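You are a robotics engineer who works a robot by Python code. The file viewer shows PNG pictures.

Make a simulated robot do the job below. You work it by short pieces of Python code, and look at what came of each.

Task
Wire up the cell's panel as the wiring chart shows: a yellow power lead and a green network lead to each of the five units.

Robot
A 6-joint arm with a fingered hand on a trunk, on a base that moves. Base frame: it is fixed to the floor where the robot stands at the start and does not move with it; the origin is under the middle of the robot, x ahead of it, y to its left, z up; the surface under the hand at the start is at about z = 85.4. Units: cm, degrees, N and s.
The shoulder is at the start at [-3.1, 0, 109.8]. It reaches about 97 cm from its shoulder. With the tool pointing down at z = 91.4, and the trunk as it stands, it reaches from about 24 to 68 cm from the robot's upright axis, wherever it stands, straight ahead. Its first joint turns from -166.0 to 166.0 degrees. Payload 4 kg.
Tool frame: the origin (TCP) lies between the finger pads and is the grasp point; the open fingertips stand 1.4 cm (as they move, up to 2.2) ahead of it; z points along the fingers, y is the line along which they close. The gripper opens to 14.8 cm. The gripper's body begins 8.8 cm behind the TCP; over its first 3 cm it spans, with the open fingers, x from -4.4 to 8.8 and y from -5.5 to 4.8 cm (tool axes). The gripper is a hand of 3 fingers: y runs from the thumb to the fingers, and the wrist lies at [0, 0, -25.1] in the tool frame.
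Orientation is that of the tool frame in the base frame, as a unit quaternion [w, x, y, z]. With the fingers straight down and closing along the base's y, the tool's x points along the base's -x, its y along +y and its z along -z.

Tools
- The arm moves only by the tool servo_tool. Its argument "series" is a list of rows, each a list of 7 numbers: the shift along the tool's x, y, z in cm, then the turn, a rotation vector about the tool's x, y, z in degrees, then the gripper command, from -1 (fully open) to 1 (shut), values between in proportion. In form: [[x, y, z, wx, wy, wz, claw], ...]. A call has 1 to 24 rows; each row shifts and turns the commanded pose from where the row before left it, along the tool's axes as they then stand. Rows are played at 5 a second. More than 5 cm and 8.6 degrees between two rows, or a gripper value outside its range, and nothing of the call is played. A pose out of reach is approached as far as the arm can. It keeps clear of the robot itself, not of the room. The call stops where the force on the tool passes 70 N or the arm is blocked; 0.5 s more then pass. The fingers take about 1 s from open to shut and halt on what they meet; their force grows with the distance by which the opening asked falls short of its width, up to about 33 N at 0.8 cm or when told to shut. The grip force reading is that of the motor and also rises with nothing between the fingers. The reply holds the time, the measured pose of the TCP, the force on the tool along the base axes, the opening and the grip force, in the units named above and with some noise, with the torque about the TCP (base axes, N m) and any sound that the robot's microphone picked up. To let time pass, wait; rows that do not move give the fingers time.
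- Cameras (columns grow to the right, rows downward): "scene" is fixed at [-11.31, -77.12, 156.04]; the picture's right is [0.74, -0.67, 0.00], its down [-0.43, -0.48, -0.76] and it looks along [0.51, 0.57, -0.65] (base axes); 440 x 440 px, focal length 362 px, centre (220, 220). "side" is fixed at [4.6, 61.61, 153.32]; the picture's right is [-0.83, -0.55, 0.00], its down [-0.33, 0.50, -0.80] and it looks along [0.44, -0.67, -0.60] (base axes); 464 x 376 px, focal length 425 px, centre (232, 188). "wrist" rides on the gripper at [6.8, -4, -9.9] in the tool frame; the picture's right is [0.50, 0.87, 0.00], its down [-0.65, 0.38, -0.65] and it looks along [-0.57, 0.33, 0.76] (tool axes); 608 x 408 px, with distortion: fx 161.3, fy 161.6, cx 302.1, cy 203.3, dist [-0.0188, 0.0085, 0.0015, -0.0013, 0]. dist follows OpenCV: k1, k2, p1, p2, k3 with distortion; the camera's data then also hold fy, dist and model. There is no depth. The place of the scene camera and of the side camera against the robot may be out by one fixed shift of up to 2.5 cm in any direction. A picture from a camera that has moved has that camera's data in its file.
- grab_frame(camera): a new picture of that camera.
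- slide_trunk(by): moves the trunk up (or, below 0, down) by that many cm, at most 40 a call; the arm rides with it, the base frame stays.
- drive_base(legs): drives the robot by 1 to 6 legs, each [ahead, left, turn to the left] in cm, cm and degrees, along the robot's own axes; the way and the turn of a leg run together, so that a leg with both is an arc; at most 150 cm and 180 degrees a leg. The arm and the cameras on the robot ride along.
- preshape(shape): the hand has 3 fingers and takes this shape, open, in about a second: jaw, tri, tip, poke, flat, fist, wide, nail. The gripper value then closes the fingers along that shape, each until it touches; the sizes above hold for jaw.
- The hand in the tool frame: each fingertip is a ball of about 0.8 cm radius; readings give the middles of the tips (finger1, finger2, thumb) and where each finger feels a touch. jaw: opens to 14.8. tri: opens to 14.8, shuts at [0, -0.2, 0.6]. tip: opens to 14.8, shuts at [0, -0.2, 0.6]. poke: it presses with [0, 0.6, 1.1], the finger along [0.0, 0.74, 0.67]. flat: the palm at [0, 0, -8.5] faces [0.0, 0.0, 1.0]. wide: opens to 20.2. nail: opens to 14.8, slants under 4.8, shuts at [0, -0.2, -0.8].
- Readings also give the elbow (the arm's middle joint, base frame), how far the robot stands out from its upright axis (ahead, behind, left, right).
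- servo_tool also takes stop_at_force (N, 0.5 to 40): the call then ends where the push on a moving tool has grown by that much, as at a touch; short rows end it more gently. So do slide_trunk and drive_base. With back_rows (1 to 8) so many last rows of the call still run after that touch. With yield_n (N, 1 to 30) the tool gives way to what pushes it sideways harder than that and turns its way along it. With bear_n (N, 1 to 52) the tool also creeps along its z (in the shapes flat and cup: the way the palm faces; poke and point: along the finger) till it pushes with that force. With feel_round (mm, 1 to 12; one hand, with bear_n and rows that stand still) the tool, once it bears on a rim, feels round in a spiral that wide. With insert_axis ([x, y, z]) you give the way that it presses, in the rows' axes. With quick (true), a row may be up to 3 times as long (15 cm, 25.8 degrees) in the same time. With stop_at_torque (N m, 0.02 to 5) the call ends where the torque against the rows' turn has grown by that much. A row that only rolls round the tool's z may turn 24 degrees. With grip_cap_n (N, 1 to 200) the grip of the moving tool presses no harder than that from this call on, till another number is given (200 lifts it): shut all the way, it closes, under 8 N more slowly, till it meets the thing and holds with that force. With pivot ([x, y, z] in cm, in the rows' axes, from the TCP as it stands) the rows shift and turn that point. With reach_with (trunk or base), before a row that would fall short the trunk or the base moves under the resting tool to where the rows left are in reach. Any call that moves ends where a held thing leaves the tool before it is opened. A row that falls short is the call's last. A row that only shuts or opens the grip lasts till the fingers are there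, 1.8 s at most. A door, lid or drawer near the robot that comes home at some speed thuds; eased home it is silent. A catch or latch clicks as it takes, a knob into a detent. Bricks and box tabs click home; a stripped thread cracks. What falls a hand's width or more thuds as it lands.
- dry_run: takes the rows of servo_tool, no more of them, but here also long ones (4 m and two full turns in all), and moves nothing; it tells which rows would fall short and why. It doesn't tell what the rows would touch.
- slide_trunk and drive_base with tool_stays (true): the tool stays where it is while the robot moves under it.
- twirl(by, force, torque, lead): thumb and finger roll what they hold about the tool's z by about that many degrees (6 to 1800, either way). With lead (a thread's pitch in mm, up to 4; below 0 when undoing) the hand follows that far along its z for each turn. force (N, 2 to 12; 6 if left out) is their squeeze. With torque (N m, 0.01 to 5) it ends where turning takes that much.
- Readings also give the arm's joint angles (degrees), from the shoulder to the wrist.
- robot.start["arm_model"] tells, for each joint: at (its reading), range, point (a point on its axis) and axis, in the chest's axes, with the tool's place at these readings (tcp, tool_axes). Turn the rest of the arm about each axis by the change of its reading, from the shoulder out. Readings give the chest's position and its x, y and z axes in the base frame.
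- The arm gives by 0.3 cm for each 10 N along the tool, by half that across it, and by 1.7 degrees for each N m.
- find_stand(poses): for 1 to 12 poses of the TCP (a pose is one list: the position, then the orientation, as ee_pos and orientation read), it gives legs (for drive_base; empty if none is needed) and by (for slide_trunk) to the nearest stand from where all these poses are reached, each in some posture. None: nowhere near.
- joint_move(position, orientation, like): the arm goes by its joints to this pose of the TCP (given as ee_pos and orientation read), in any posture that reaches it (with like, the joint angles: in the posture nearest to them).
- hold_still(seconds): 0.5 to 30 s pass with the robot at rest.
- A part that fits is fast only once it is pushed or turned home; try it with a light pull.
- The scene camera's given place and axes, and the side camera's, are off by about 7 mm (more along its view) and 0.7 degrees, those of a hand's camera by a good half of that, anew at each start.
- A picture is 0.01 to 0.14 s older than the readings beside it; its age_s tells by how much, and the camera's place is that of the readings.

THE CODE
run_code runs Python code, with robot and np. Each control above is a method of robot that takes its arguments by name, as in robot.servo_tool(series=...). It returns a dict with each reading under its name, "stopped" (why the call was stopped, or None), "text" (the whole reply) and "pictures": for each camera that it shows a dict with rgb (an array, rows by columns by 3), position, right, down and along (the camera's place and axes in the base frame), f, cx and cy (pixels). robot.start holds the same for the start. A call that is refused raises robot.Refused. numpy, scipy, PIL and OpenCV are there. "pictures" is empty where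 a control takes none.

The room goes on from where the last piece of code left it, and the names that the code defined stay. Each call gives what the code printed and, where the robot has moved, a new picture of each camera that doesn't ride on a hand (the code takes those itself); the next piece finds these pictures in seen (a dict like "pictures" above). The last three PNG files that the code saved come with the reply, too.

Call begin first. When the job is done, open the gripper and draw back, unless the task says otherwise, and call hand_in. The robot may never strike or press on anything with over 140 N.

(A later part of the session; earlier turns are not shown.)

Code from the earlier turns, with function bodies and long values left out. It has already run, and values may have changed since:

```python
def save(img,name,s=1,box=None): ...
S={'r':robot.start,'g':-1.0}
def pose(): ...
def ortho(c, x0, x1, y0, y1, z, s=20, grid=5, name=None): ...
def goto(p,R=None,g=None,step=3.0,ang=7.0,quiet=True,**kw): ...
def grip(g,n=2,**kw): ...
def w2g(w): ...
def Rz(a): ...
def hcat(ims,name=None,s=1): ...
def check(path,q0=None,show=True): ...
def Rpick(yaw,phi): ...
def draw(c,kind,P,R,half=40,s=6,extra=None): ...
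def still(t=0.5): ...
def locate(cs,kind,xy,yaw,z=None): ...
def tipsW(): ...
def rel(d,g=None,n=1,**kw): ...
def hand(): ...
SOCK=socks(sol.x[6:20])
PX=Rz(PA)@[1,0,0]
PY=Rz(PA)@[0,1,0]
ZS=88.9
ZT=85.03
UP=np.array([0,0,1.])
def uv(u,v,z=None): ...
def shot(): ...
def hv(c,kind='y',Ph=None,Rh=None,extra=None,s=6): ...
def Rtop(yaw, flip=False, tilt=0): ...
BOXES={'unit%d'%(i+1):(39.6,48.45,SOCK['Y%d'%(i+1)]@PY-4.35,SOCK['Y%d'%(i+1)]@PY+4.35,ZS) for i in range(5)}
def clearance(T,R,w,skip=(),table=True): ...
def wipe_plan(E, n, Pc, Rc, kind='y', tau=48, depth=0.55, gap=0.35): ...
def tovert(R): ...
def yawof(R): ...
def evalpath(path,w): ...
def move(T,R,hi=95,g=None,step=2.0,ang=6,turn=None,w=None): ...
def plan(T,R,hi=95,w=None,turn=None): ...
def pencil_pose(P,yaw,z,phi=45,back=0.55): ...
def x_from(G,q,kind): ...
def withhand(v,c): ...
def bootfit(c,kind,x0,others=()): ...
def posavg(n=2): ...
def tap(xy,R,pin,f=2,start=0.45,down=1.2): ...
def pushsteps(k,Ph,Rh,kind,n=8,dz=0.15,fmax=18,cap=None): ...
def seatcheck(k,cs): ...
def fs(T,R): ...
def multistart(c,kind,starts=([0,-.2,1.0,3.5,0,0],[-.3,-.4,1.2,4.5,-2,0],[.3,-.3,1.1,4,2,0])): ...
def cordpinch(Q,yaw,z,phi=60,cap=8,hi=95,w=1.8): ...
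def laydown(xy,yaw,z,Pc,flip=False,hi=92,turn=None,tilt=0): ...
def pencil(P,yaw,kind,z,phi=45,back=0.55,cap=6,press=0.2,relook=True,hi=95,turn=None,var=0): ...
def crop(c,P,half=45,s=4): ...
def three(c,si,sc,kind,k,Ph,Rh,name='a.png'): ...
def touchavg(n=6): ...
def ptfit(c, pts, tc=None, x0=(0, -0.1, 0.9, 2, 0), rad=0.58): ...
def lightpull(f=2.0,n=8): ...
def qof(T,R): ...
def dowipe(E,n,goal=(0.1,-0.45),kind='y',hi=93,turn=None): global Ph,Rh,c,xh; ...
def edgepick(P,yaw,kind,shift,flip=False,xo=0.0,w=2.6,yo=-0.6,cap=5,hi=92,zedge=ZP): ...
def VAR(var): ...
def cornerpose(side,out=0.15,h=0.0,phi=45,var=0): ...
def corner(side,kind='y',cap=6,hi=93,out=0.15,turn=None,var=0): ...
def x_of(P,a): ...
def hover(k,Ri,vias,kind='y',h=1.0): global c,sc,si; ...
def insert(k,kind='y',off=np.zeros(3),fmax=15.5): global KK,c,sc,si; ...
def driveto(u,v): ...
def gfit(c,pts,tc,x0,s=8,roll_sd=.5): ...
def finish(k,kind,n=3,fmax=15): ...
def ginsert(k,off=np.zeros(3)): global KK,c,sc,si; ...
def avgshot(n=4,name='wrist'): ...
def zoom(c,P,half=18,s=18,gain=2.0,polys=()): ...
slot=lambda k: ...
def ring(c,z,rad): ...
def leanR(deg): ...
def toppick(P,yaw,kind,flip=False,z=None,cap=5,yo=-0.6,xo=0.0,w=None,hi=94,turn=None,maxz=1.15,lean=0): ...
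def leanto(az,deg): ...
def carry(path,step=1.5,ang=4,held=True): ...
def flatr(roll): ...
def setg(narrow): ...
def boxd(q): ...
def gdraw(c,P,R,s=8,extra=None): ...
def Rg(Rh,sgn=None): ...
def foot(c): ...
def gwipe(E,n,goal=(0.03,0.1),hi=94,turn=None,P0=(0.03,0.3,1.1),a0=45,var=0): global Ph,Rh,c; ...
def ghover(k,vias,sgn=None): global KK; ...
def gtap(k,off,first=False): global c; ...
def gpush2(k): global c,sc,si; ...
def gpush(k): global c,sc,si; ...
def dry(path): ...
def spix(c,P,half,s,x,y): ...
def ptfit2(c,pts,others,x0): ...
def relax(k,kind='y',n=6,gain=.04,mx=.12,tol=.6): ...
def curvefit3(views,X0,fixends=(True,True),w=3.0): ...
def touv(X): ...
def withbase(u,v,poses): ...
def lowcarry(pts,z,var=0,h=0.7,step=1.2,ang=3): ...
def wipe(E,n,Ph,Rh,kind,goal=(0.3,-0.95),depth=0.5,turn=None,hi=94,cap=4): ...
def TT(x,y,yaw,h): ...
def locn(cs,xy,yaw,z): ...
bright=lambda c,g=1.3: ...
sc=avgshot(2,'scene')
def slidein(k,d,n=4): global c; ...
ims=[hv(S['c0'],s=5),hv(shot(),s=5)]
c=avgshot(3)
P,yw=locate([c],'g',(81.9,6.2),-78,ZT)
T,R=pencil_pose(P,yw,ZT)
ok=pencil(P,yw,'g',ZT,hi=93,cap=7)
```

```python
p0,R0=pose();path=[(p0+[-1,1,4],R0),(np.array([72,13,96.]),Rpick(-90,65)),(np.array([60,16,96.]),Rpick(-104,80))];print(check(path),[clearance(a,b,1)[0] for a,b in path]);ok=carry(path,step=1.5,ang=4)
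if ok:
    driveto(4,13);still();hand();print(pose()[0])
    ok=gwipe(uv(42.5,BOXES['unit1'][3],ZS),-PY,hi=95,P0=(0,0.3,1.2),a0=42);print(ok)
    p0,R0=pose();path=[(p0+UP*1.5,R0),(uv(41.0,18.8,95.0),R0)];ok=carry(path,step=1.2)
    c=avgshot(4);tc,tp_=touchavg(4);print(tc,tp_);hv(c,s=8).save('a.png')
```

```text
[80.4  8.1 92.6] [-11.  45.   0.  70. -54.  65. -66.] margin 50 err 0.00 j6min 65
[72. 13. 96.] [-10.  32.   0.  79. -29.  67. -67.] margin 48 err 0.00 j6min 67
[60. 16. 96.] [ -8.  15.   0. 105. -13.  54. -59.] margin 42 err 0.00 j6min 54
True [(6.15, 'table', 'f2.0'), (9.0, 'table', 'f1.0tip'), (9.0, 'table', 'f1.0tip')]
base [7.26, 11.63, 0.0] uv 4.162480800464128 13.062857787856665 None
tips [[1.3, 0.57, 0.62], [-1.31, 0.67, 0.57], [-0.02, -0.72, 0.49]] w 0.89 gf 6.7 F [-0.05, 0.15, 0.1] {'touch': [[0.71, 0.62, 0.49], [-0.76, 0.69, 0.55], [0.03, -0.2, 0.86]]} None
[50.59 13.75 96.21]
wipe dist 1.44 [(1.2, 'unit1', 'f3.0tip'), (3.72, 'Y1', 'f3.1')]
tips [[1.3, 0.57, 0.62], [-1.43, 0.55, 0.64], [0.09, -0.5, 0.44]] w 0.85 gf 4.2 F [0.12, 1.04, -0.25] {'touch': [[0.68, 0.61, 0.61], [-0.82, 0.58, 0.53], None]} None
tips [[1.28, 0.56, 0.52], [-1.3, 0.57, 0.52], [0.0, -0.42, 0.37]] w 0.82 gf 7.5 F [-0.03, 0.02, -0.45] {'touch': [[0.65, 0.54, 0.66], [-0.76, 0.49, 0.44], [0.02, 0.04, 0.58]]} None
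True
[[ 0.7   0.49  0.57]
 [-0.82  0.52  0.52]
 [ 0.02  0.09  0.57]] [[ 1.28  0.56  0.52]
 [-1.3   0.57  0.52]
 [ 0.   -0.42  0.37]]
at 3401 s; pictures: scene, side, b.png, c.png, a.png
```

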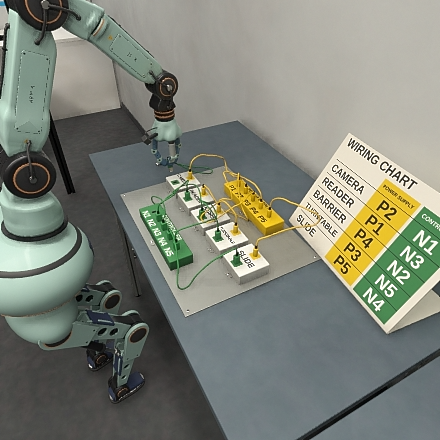

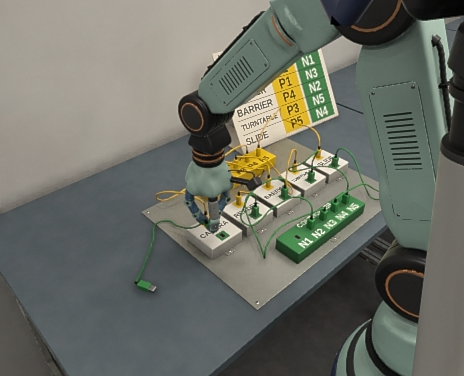

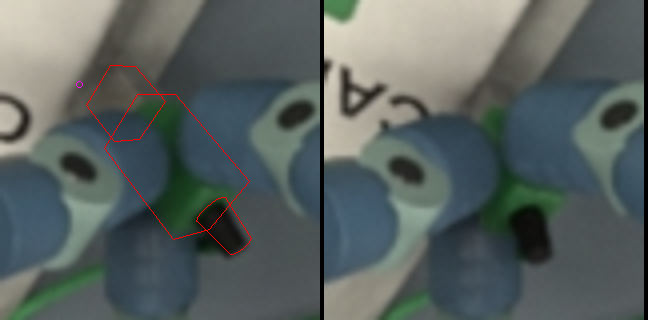

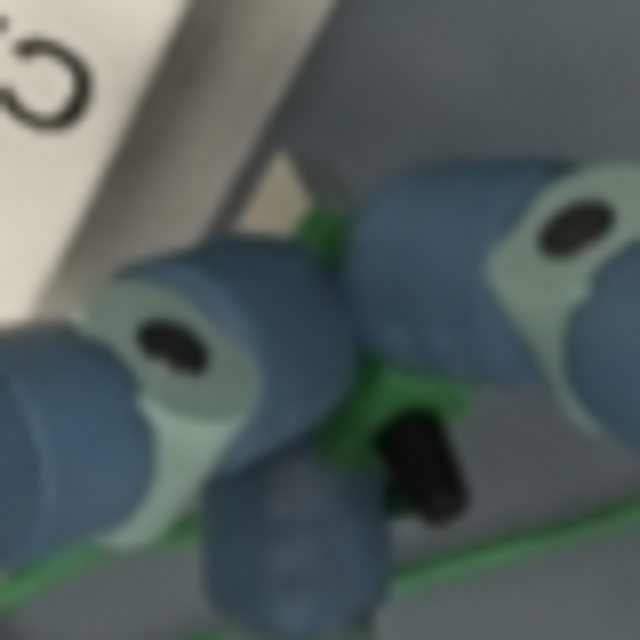

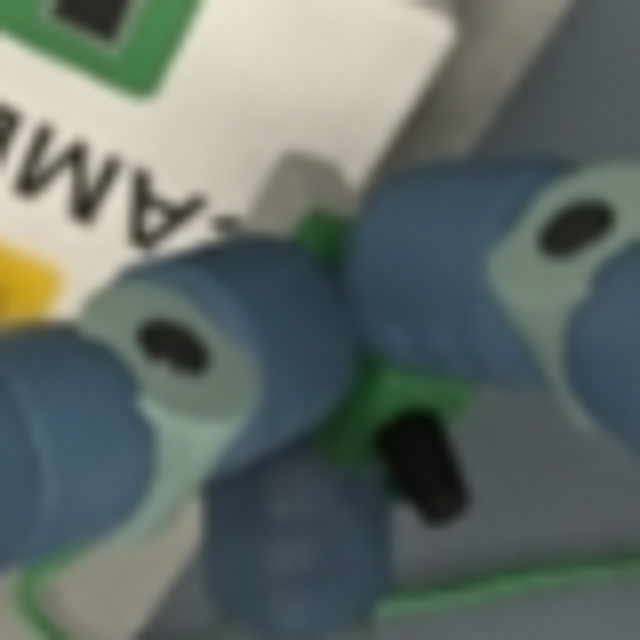

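```python
Ph,Rh,xh=gfit(c,dict(tFR=(286,146),tBR=(338,167),tFL=(236,228),fTR=(313,208),rTL=(320,455),rBR=(478,388),boot=(447,508)),tc,[0,.4,1.2,1.8,0,0],roll_sd=.3)
gdraw(c,Ph,Rh).save('b.png')
ghover('G1',[pose()[0]+UP*2]);save(c['rgb'],'c.png',2)
```

```text
gfit [-0.09  0.47  1.25 21.36 -2.16  1.85] res [-0.25  0.51  0.33  0.19 -0.01 -0.22 -0.47 -1.43  0.15  1.79  0.99 -0.05 -1.05 -0.8   0.74  0.81  0.3   0.62] tip [-0.18 -0.43  3.53]
[(0.41, 'unit1', 'f3.0tip'), (1.38, 'Y1', 'f2.1')] (array([  24.,   14.,    0.,  120.,   33.,   49., -126.]), np.float64(0.0), 27)
tips [[1.28, 0.56, 0.52], [-1.3, 0.57, 0.52], [0.0, -0.42, 0.37]] w 0.81 gf 7.4 F [0.06, -0.04, -0.12] {'touch': [[0.78, 0.43, 0.45], [-0.82, 0.5, 0.51], [-0.06, 0.07, 0.63]]} None
sockoff None
tap at [0. 0.] -> tip off [-0.11  0.04 -0.23] F [ 0.08 -0.53  0.38] stopped
at 3412 s; pictures: scene, side, b.png, a.png, c.png
```

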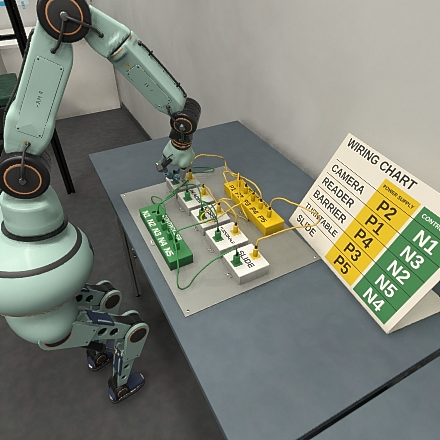

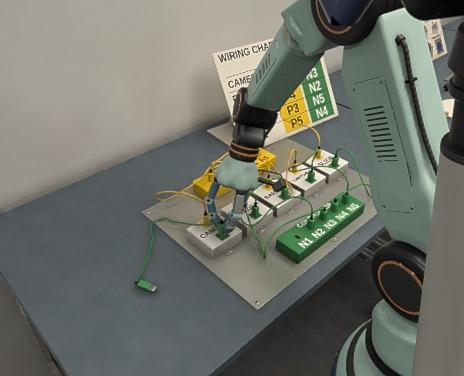

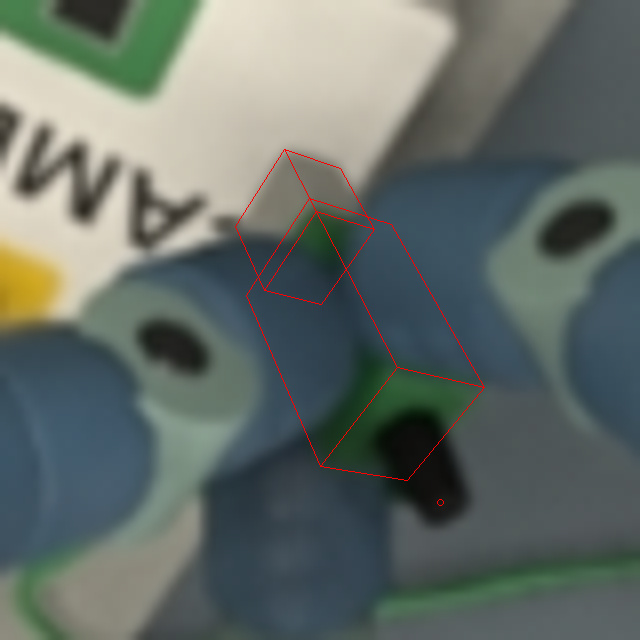

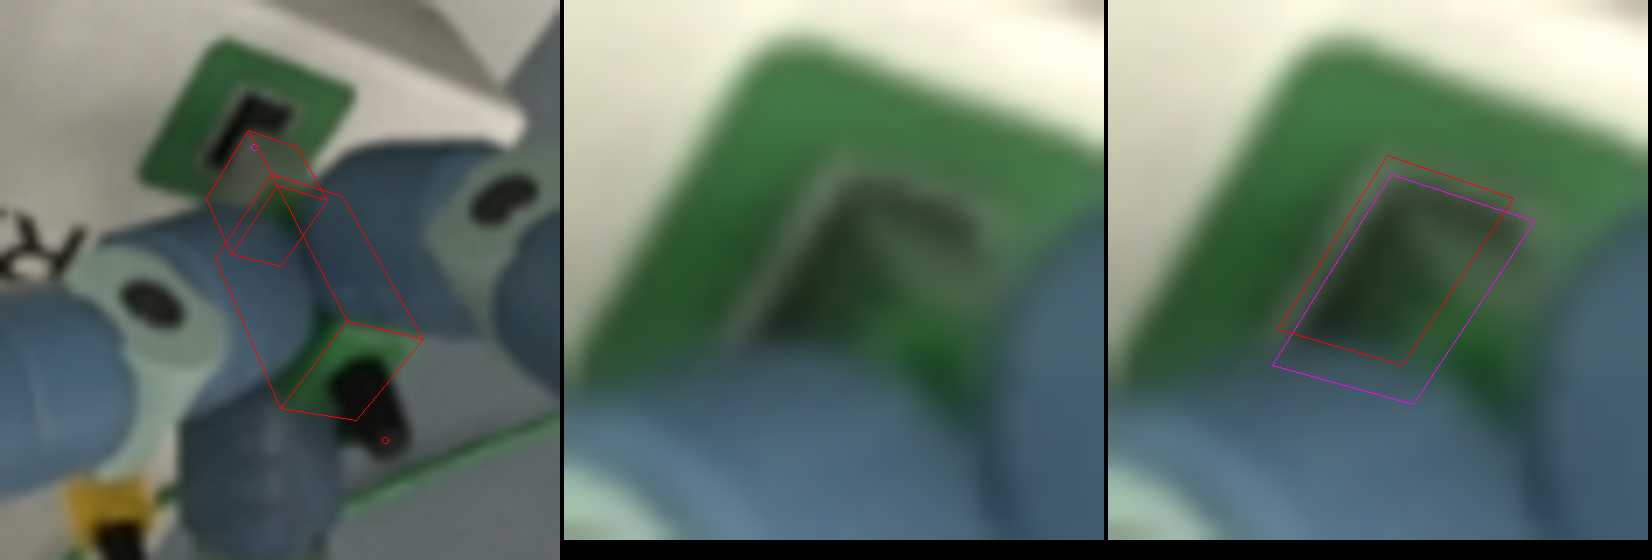

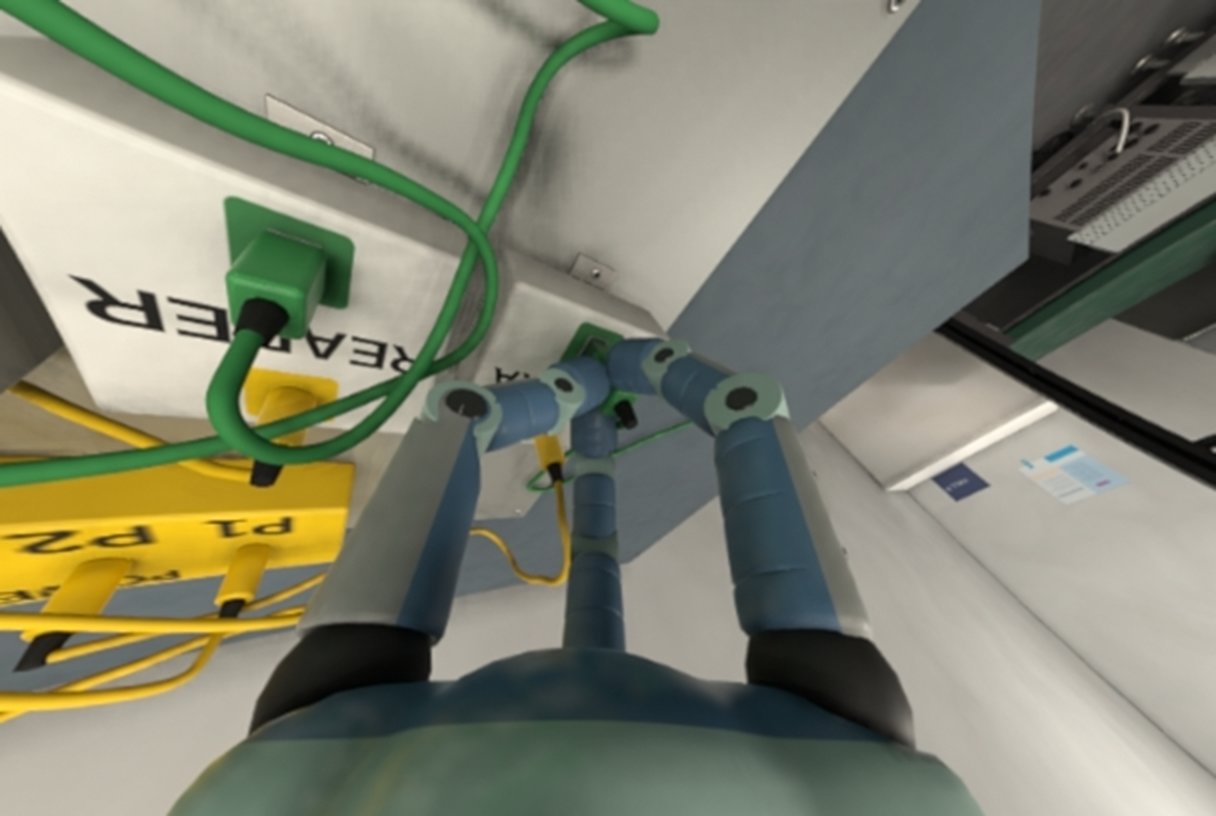

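```python
print(gpush('G1'));save(c['rgb'],'c.png',2)
```

```text
tip [-0.11  0.01 -0.27] F [ 0.05 -0.13  1.94] gf 8.2 tips [ 1.28  0.56  0.52 -1.3   0.57  0.52 -0.05 -0.41  0.39] []
tip [-0.03 -0.03 -0.47] F [ 0.53 -0.6   4.64] gf 7.9 tips [ 1.33  0.51  0.5  -1.3   0.57  0.52 -0.05 -0.41  0.39] []
tip [ 0.02 -0.08 -0.8 ] F [-0.25 -0.77  3.84] gf 7.8 tips [ 1.33  0.51  0.5  -1.3   0.57  0.52 -0.05 -0.41  0.39] []
tip [ 0.02 -0.11 -0.81] F [ 0.11 -0.94  5.35] gf 7.8 tips [ 1.33  0.51  0.5  -1.3   0.57  0.52 -0.05 -0.41  0.39] []
tip [-0.01 -0.07 -0.91] F [ 0.2  -1.65  8.89] gf 8.0 tips [ 1.33  0.51  0.5  -1.3   0.57  0.52 -0.05 -0.41  0.39] []
deep 0.91
tip [ 0.01 -0.08 -1.11] F [ 0.1  -1.55 10.81] gf 12.2 tips [ 1.23  0.55  0.49 -1.3   0.57  0.52  0.02 -0.42  0.27] []
tip [ 0.01 -0.02 -1.21] F [ 0.47 -2.29  9.81] gf 11.6 tips [ 1.23  0.55  0.49 -1.3   0.57  0.52  0.02 -0.42  0.27] []
tip [ 0.   -0.16 -1.5 ] F [ 0.23 -2.41  9.26] gf 11.8 tips [ 1.23  0.55  0.49 -1.3   0.57  0.52  0.02 -0.42  0.27] ['heard: snap']
tip [ 0.03 -0.1  -1.46] F [-0.01 -2.9  12.79] gf 11.7 tips [ 1.23  0.55  0.49 -1.3   0.57  0.52  0.02 -0.42  0.27] []
tip [ 0.02 -0.12 -1.51] F [ 0.11 -2.48 15.52] gf 12.0 tips [ 1.23  0.55  0.49 -1.29  0.5   0.47  0.02 -0.42  0.17] []
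pull F [-1.27, -2.38, -2.27] after 4 steps
True
at 3430 s; pictures: scene, side, a.png, c.png
```

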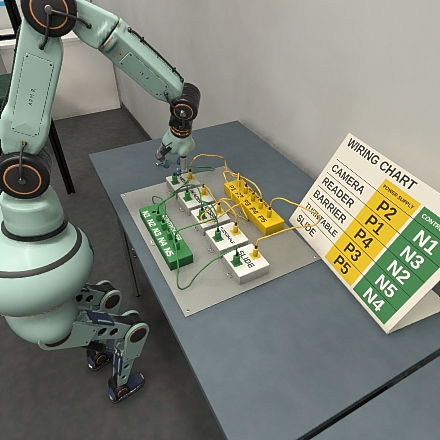

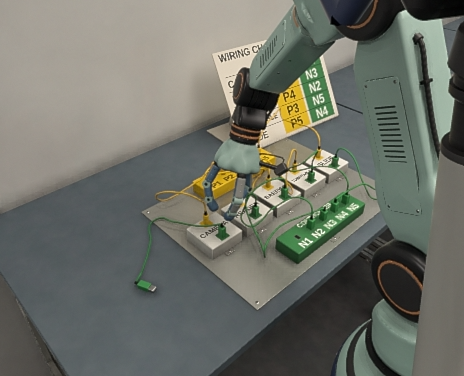

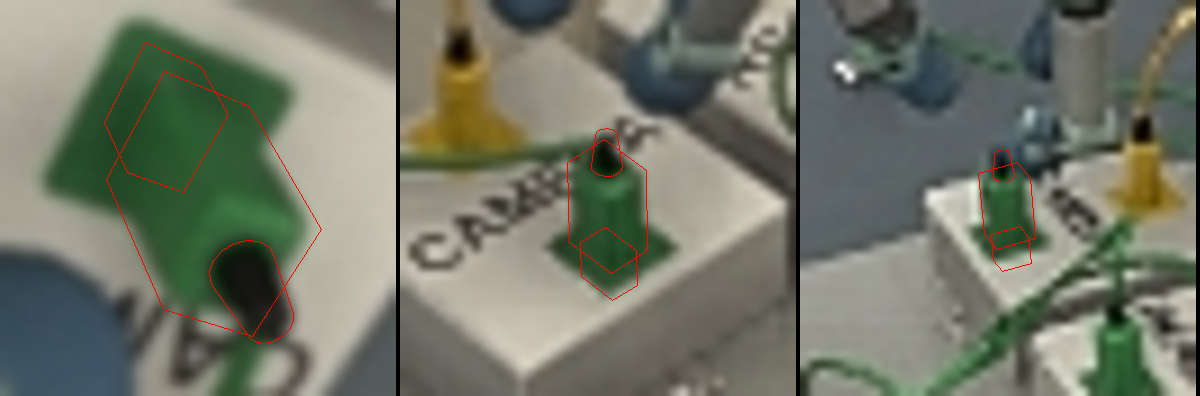

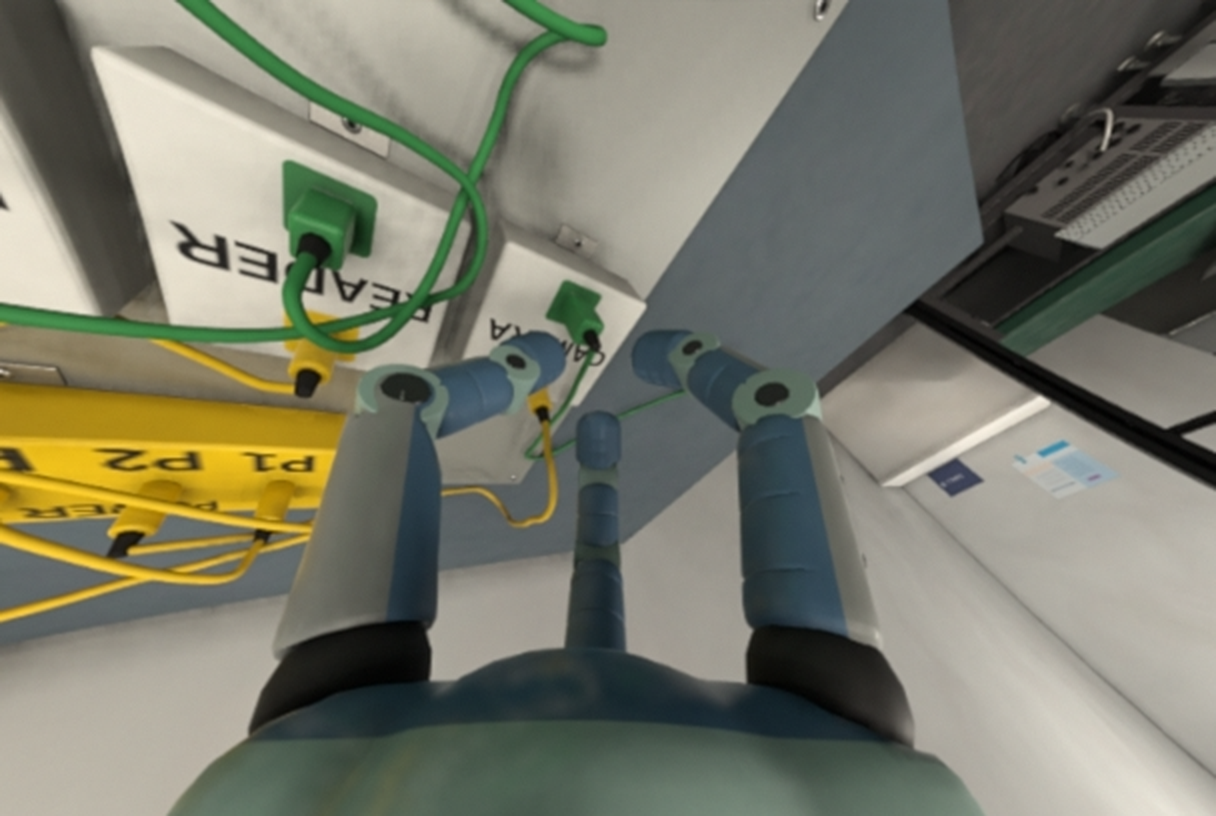

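```python
r=rel(UP*8,None,4,stop_at_force=3);driveto(9,16);still()
move(np.array([51,20,94.]),Rtop(70),hi=103,g=w2g(7));c=avgshot(4);si=avgshot(2,'side')
P,yw=locate([c],'g',(51,22.7),-170,ZT);T,R=pencil_pose(P,yw,ZT);print(qof(T,R),qof(T+UP*5,R))
hcat([ortho(c,42,64,10,30,ZT+.6,28,2),draw(c,'g',P,Rz(yw),35,7)],'a.png')
```

```text
base [12.87, 13.35, 0.3] uv 9.173826618795145 16.115219674837995 None
plug [50.85 23.02 85.61] yaw -172.2 rms 0.080
(array([-12.,  46.,   0.,  78.,   1.,  91.,   4.]), np.float64(0.0), 24) (array([-12.,  42.,   0.,  78.,   1.,  96.,   4.]), np.float64(0.0), 19)
at 3441 s; pictures: scene, side, a.png
```

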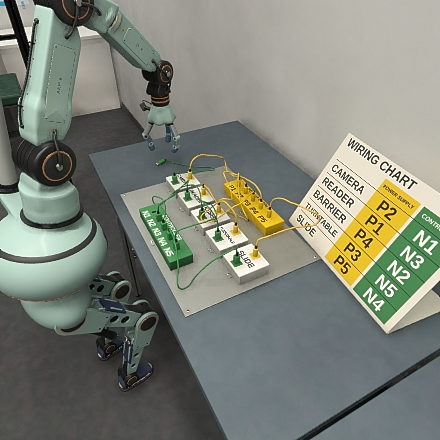

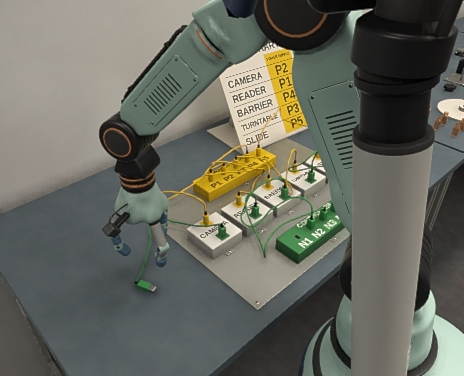

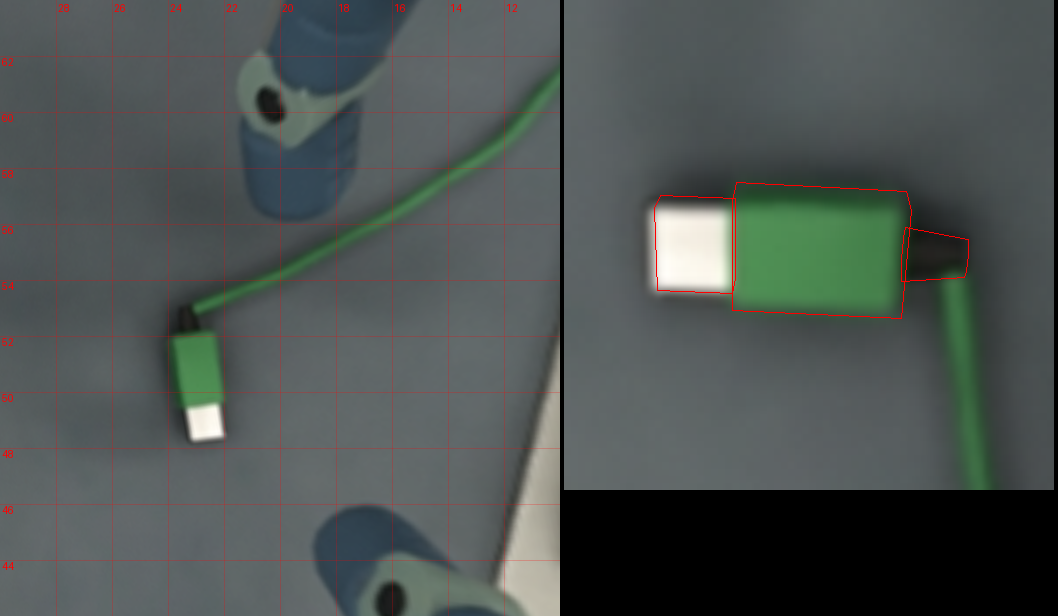

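```python
ok=pencil(P,yw,'g',ZT,phi=51,hi=94,cap=7);print(ok)
if ok:
    p0,R0=pose();path=[(p0+[-.5,-.5,4],R0),(np.array([47,16,95.]),Rpick(-140,70))];print(check(path));ok=carry(path,step=1.5,ang=5)
    driveto(2,13);still();hand();print(touv(pose()[0]))
    carry([(uv(37,20.5,94.5),Rpick(-120,80))]);c=avgshot(4);tc,tp_=touchavg(3);print(tc,tp_);hv(bright(c),s=8).save('b.png');save(c['rgb'],'c.png',2)
```

```text
clear [(9.39, 'panel', 'f2.2'), (11.47, 'unit1', 'f2.2')]
plug [50.73 22.97 85.61] yaw -172.0 rms 0.131
down [0.79 0.87 2.66] [[1.22, 1.21, 1.52], [-1.21, 1.18, 1.53], None]
tips [[1.33, 0.59, 0.5], [-1.25, 0.53, 0.58], [0.05, -0.7, 0.42]] w 0.94 gf 7.1 F [-0.29, -0.18, -0.22] {'touch': [[0.8, 0.55, 0.62], [-0.73, 0.63, 0.58], [0.0, -0.3, 0.95]]} None
True
[50.7 22.6 92.7] [-12.  35.   0.  86.   1.  88.   4.] margin 27 err 0.00 j6min 88
[47. 16. 95.] [-11.  13.   0. 113. -13.  63. -21.] margin 34 err 0.00 j6min 63
True
base [5.4, 11.7, 0.0] uv 2.3428208564819615 12.671274222998772 None
tips [[1.33, 0.59, 0.5], [-1.25, 0.66, 0.46], [-0.01, -0.76, 0.42]] w 1.02 gf 7.0 F [0.06, 0.12, -0.51] {'touch': [[0.79, 0.59, 0.55], [-0.64, 0.58, 0.48], [-0.09, -0.28, 1.04]]} None
[34.73 23.91 94.96]
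[[ 0.77  0.59  0.46]
 [-0.68  0.62  0.46]
 [ 0.03 -0.3   1.  ]] [[ 1.33  0.59  0.5 ]
 [-1.25  0.66  0.46]
 [-0.01 -0.76  0.42]]
at 3464 s; pictures: scene, side, a.png, b.png, c.png
```

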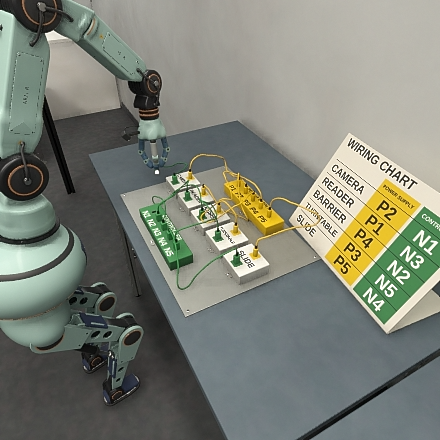

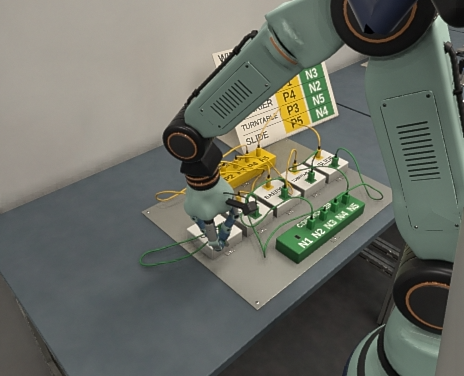

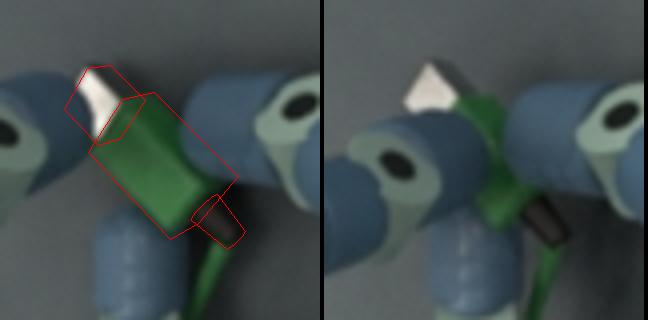

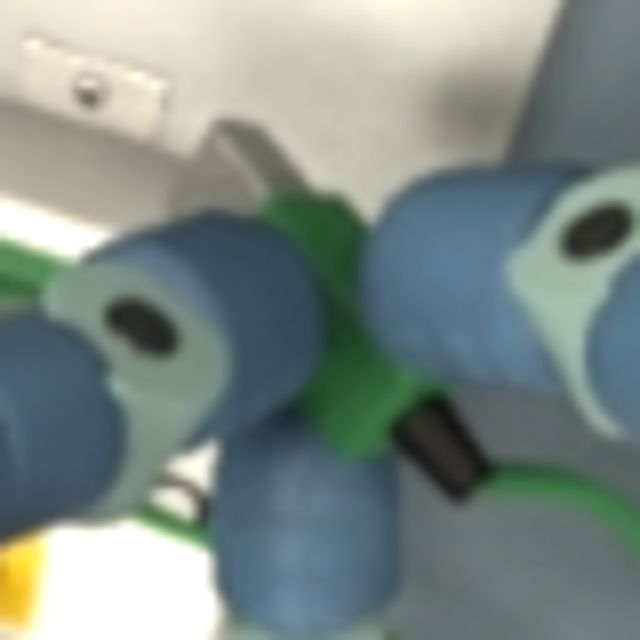

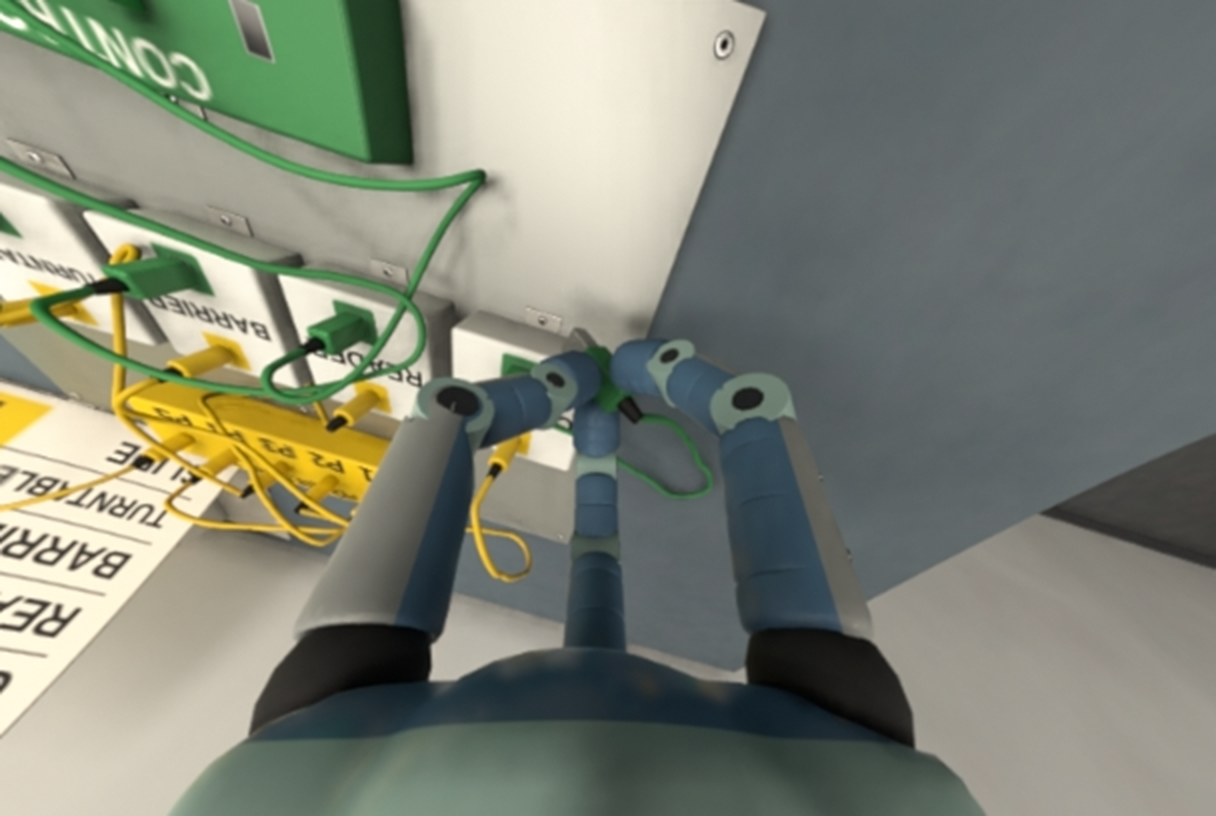

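```python
Ph,Rh,xh=gfit(c,dict(tFR=(217,118),tBR=(256,126),tFL=(167,192),fTR=(268,198),rTL=(345,462),boot=(478,485)),tc,[0,.2,1.1,4.5,0,0],roll_sd=.3)
driveto(-2,10);still()
ok=gwipe(uv(29.3,7.65,ZS),-PY,hi=95,P0=None);print(ok)
p0,R0=pose();path=[(p0+UP*2,R0),(uv(29.5,11,96.5),Rtop(76)),(uv(29.8,11,96),Rtop(-14))];print(check(path));ok=carry(path,step=1.5,ang=5)
c=avgshot(4);tc,tp_=touchavg(4);print(tc,tp_);hv(bright(c),s=8).save('a.png')
```

```text
gfit [ 0.03  0.21  1.29 43.25  0.41  0.48] res [-0.66  0.24  1.15 -0.7  -0.29  1.39  0.17 -2.13  0.42  0.36  0.21 -0.01  0.55 -0.43 -0.38  0.16] tip [ 0.04 -1.47  3.07]
base [0.5, 10.25, -0.1] uv -2.047212686012278 10.055914688293173 None
wipe dist 1.57 [(1.28, 'ctl', 'f3.0tip'), (4.45, 'N2', 'f3.2')]
goto: err 0.67 cm 0.5 deg pos [30.63, 1.46, 91.79] F [-1.2, 1.6, 0.0] w 1.07 gf 4.5 q [15.4, 3.4, 0.0, 133.0, 3.9, 34.1, -94.9] stop: stopped in row 1: the held thing left the tool; the commanded pose is now the measured one
tips [[1.43, 0.57, 0.5], [-1.42, 0.59, 0.57], [0.01, -0.74, 0.47]] w 1.07 gf 4.1 F [-0.02, 0.85, 0.0] {'touch': [[0.67, 0.57, 0.49], [-0.79, 0.65, 0.59], None]} None
tips [[1.27, 0.47, 0.41], [-1.34, 0.39, 0.52], [-0.08, -0.56, 0.38]] w 1.06 gf 7.9 F [0.25, -0.01, 0.18] {'touch': [[0.8, 0.45, 0.47], [-0.64, 0.39, 0.51], [-0.04, 0.16, 0.47]]} None
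True
[30.7  2.6 96.4] [ 14.  -3.   0. 131.   4.  42. -93.] margin 16 err 0.00 j6min 42
[31.3  3.4 96.5] [ 12.  -2.   0. 130.   3.  43.  -1.] margin 16 err 0.00 j6min 42
[31.6  3.3 96. ] [ 12.  -1.   0. 130.   3.  42.  89.] margin 17 err 0.00 j6min 42
True
[[ 0.82  0.38  0.5 ]
 [-0.7   0.41  0.47]
 [ 0.01  0.13  0.61]] [[ 1.31  0.4   0.48]
 [-1.34  0.39  0.52]
 [-0.08 -0.56  0.38]]
at 3493 s; pictures: scene, side, b.png, c.png, a.png
```

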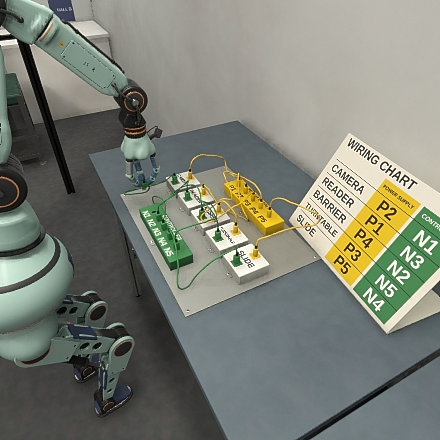

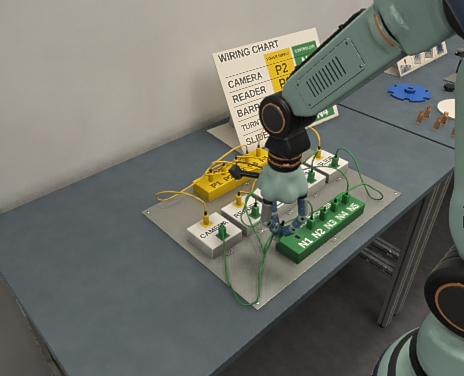

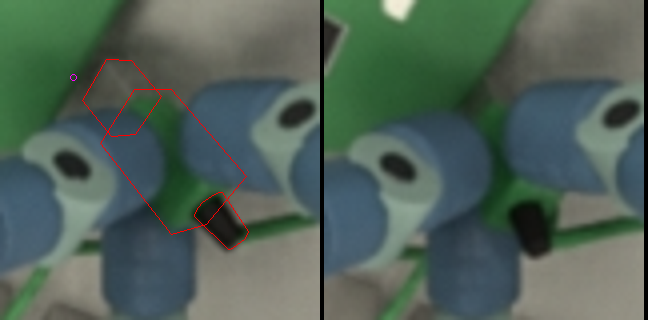

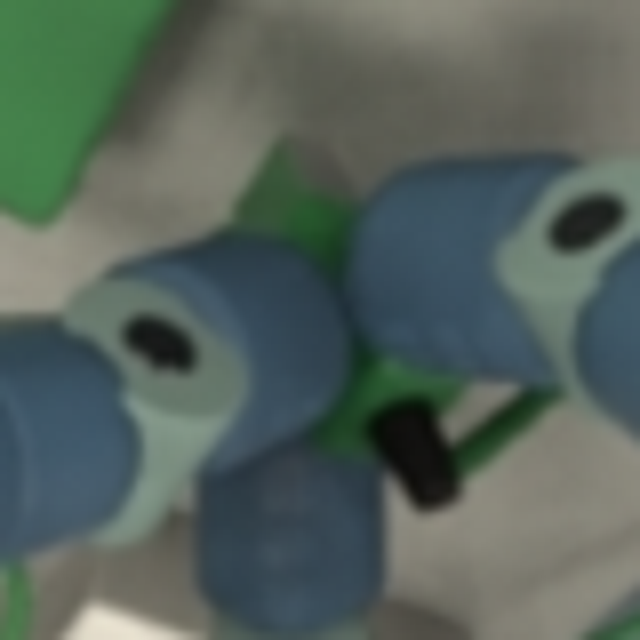

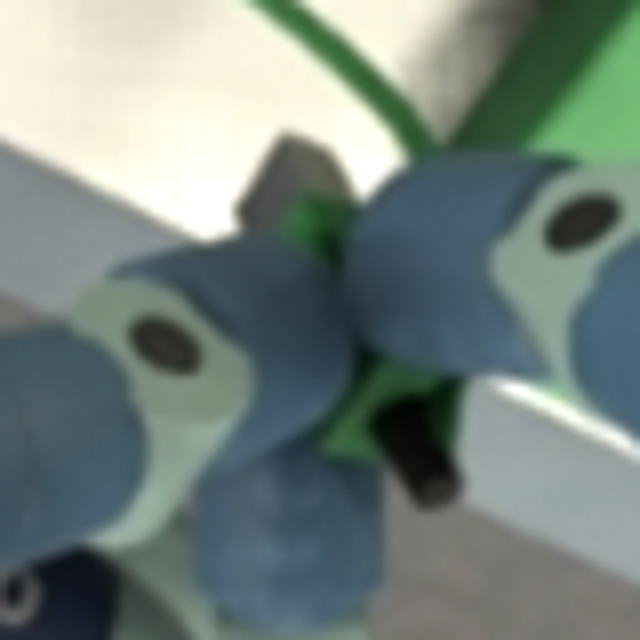

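```python
Ph,Rh,xh=gfit(c,dict(tFR=(284,128),tBR=(333,149),tFL=(233,210),fTR=(311,192),rTL=(316,448),rTR=(381,362),boot=(438,497)),tc,[0,.4,1.4,2.0,0,0],roll_sd=.3)
gdraw(bright(c),Ph,Rh).save('b.png')
KK='N1';Ri=Rg(Rh);T=SOCK['N1']-Ri@(Ph+2.45*Rh[:,0]);print(Ri@[0,-1,0],qof(T,Ri),clearance(T-UP*1.3,Ri,1.1))
hover('N1',Ri,[uv(29.5,8,97.5)],'g',h=0.8);Q=SOCK['N1']+UP*1.5
hcat([gdraw(bright(c),Ph,Rh,s=7,extra=[SOCK['N1']]),zoom(si,Q,32,8,1.2),zoom(sc,Q,32,8,1.1)],'a.png');save(c['rgb'],'c.png',2)
```

```text
gfit [ 0.01  0.39  1.33 22.08 -0.44 -0.29] res [-0.27  0.53  1.   -0.08  0.45 -0.17 -0.64 -1.28  0.55  1.08  1.78 -0.66 -0.11 -0.77  1.72 -0.16 -1.48 -0.1 ] tip [-0.01 -0.53  3.6 ]
[ 0.24  0.9  -0.38] (array([  6.,   6.,   0., 132., -33.,  40., 125.]), np.float64(0.0), 15) [(0.37, 'ctl', 'f3.0tip'), (3.03, 'N2', 'f1.0tip')]
tips [[1.31, 0.4, 0.48], [-1.34, 0.39, 0.52], [-0.08, -0.56, 0.38]] w 0.88 gf 7.9 F [-0.21, -0.04, -0.18] {'touch': [[0.78, 0.42, 0.45], [-0.59, 0.4, 0.51], [-0.03, 0.07, 0.66]]} None
sockoff [0.01 0.19 0.  ]
at 3501 s; pictures: scene, side, b.png, a.png, c.png
```

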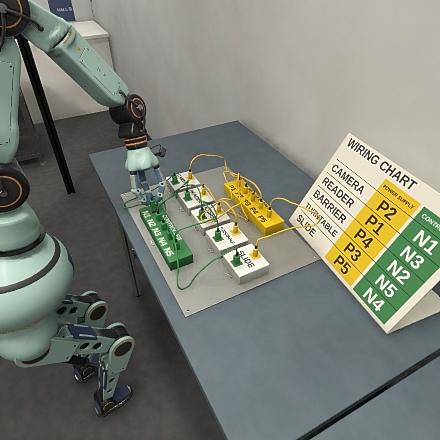

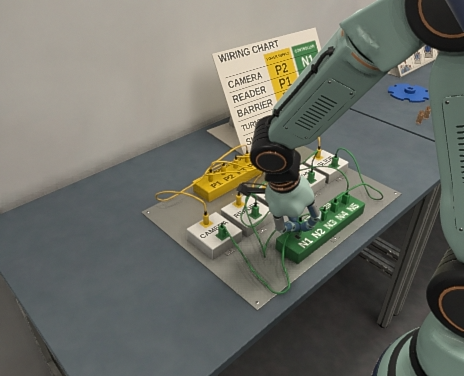

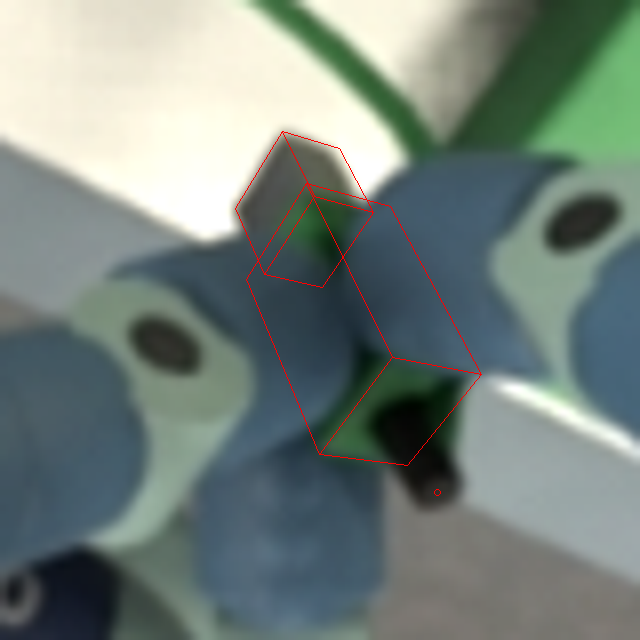

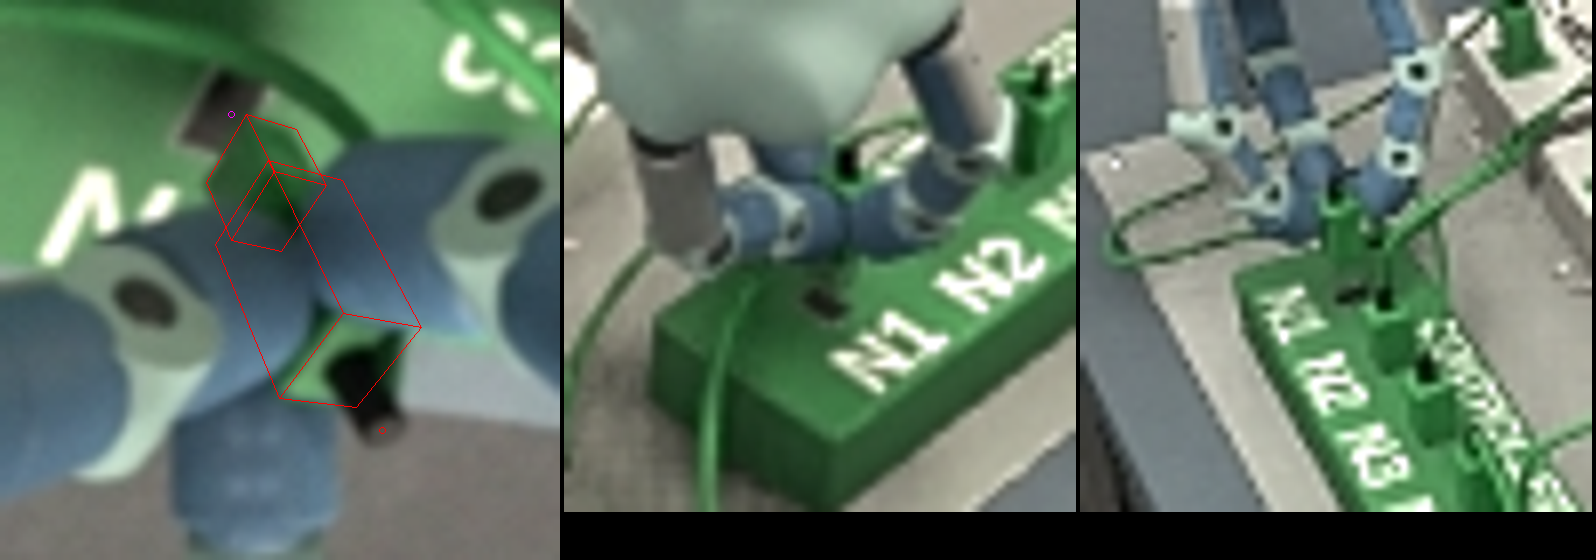

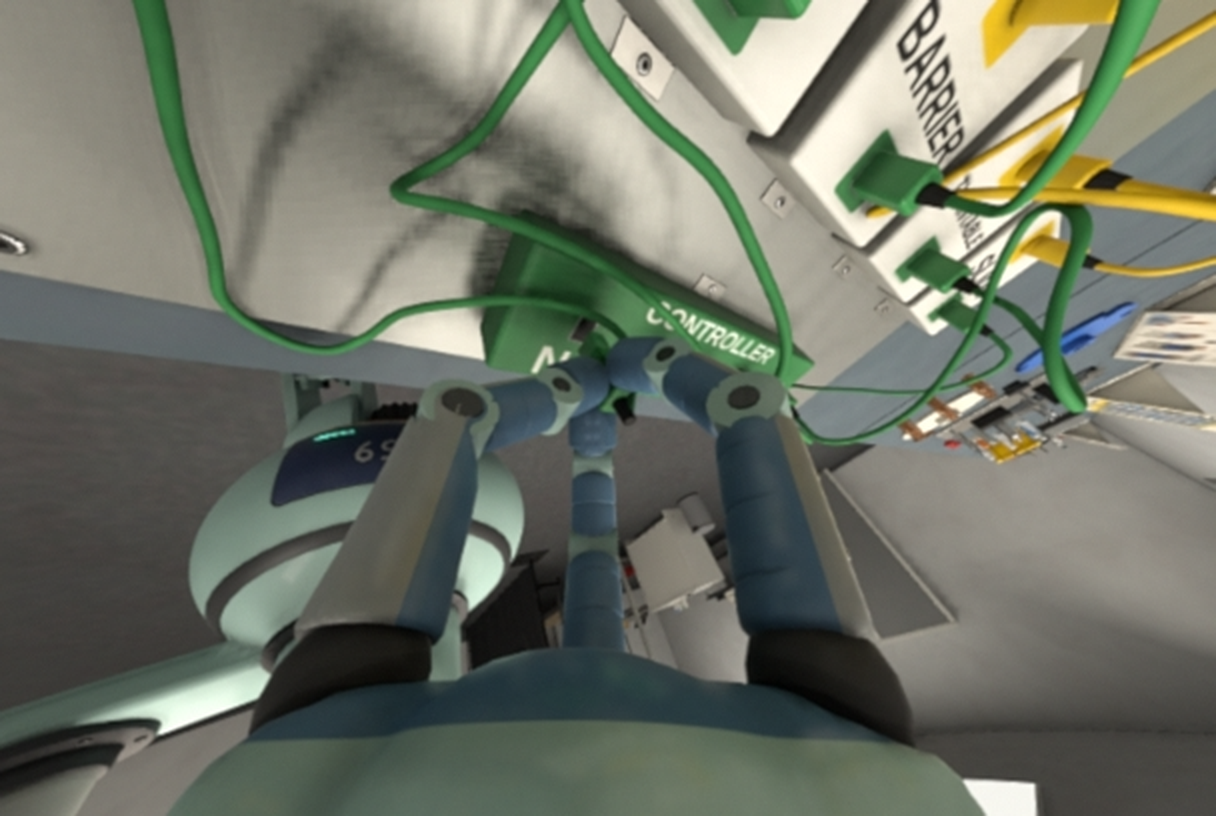

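```python
gtap('N1',-PX*.08+PY*.1,first=True)
```

```text
tap at [-0.08  0.1 ] -> tip off [ 0.11 -0.   -0.14] F [-0.8   0.39 -0.02] stopped
at 3513 s; pictures: scene, side, a.png
```

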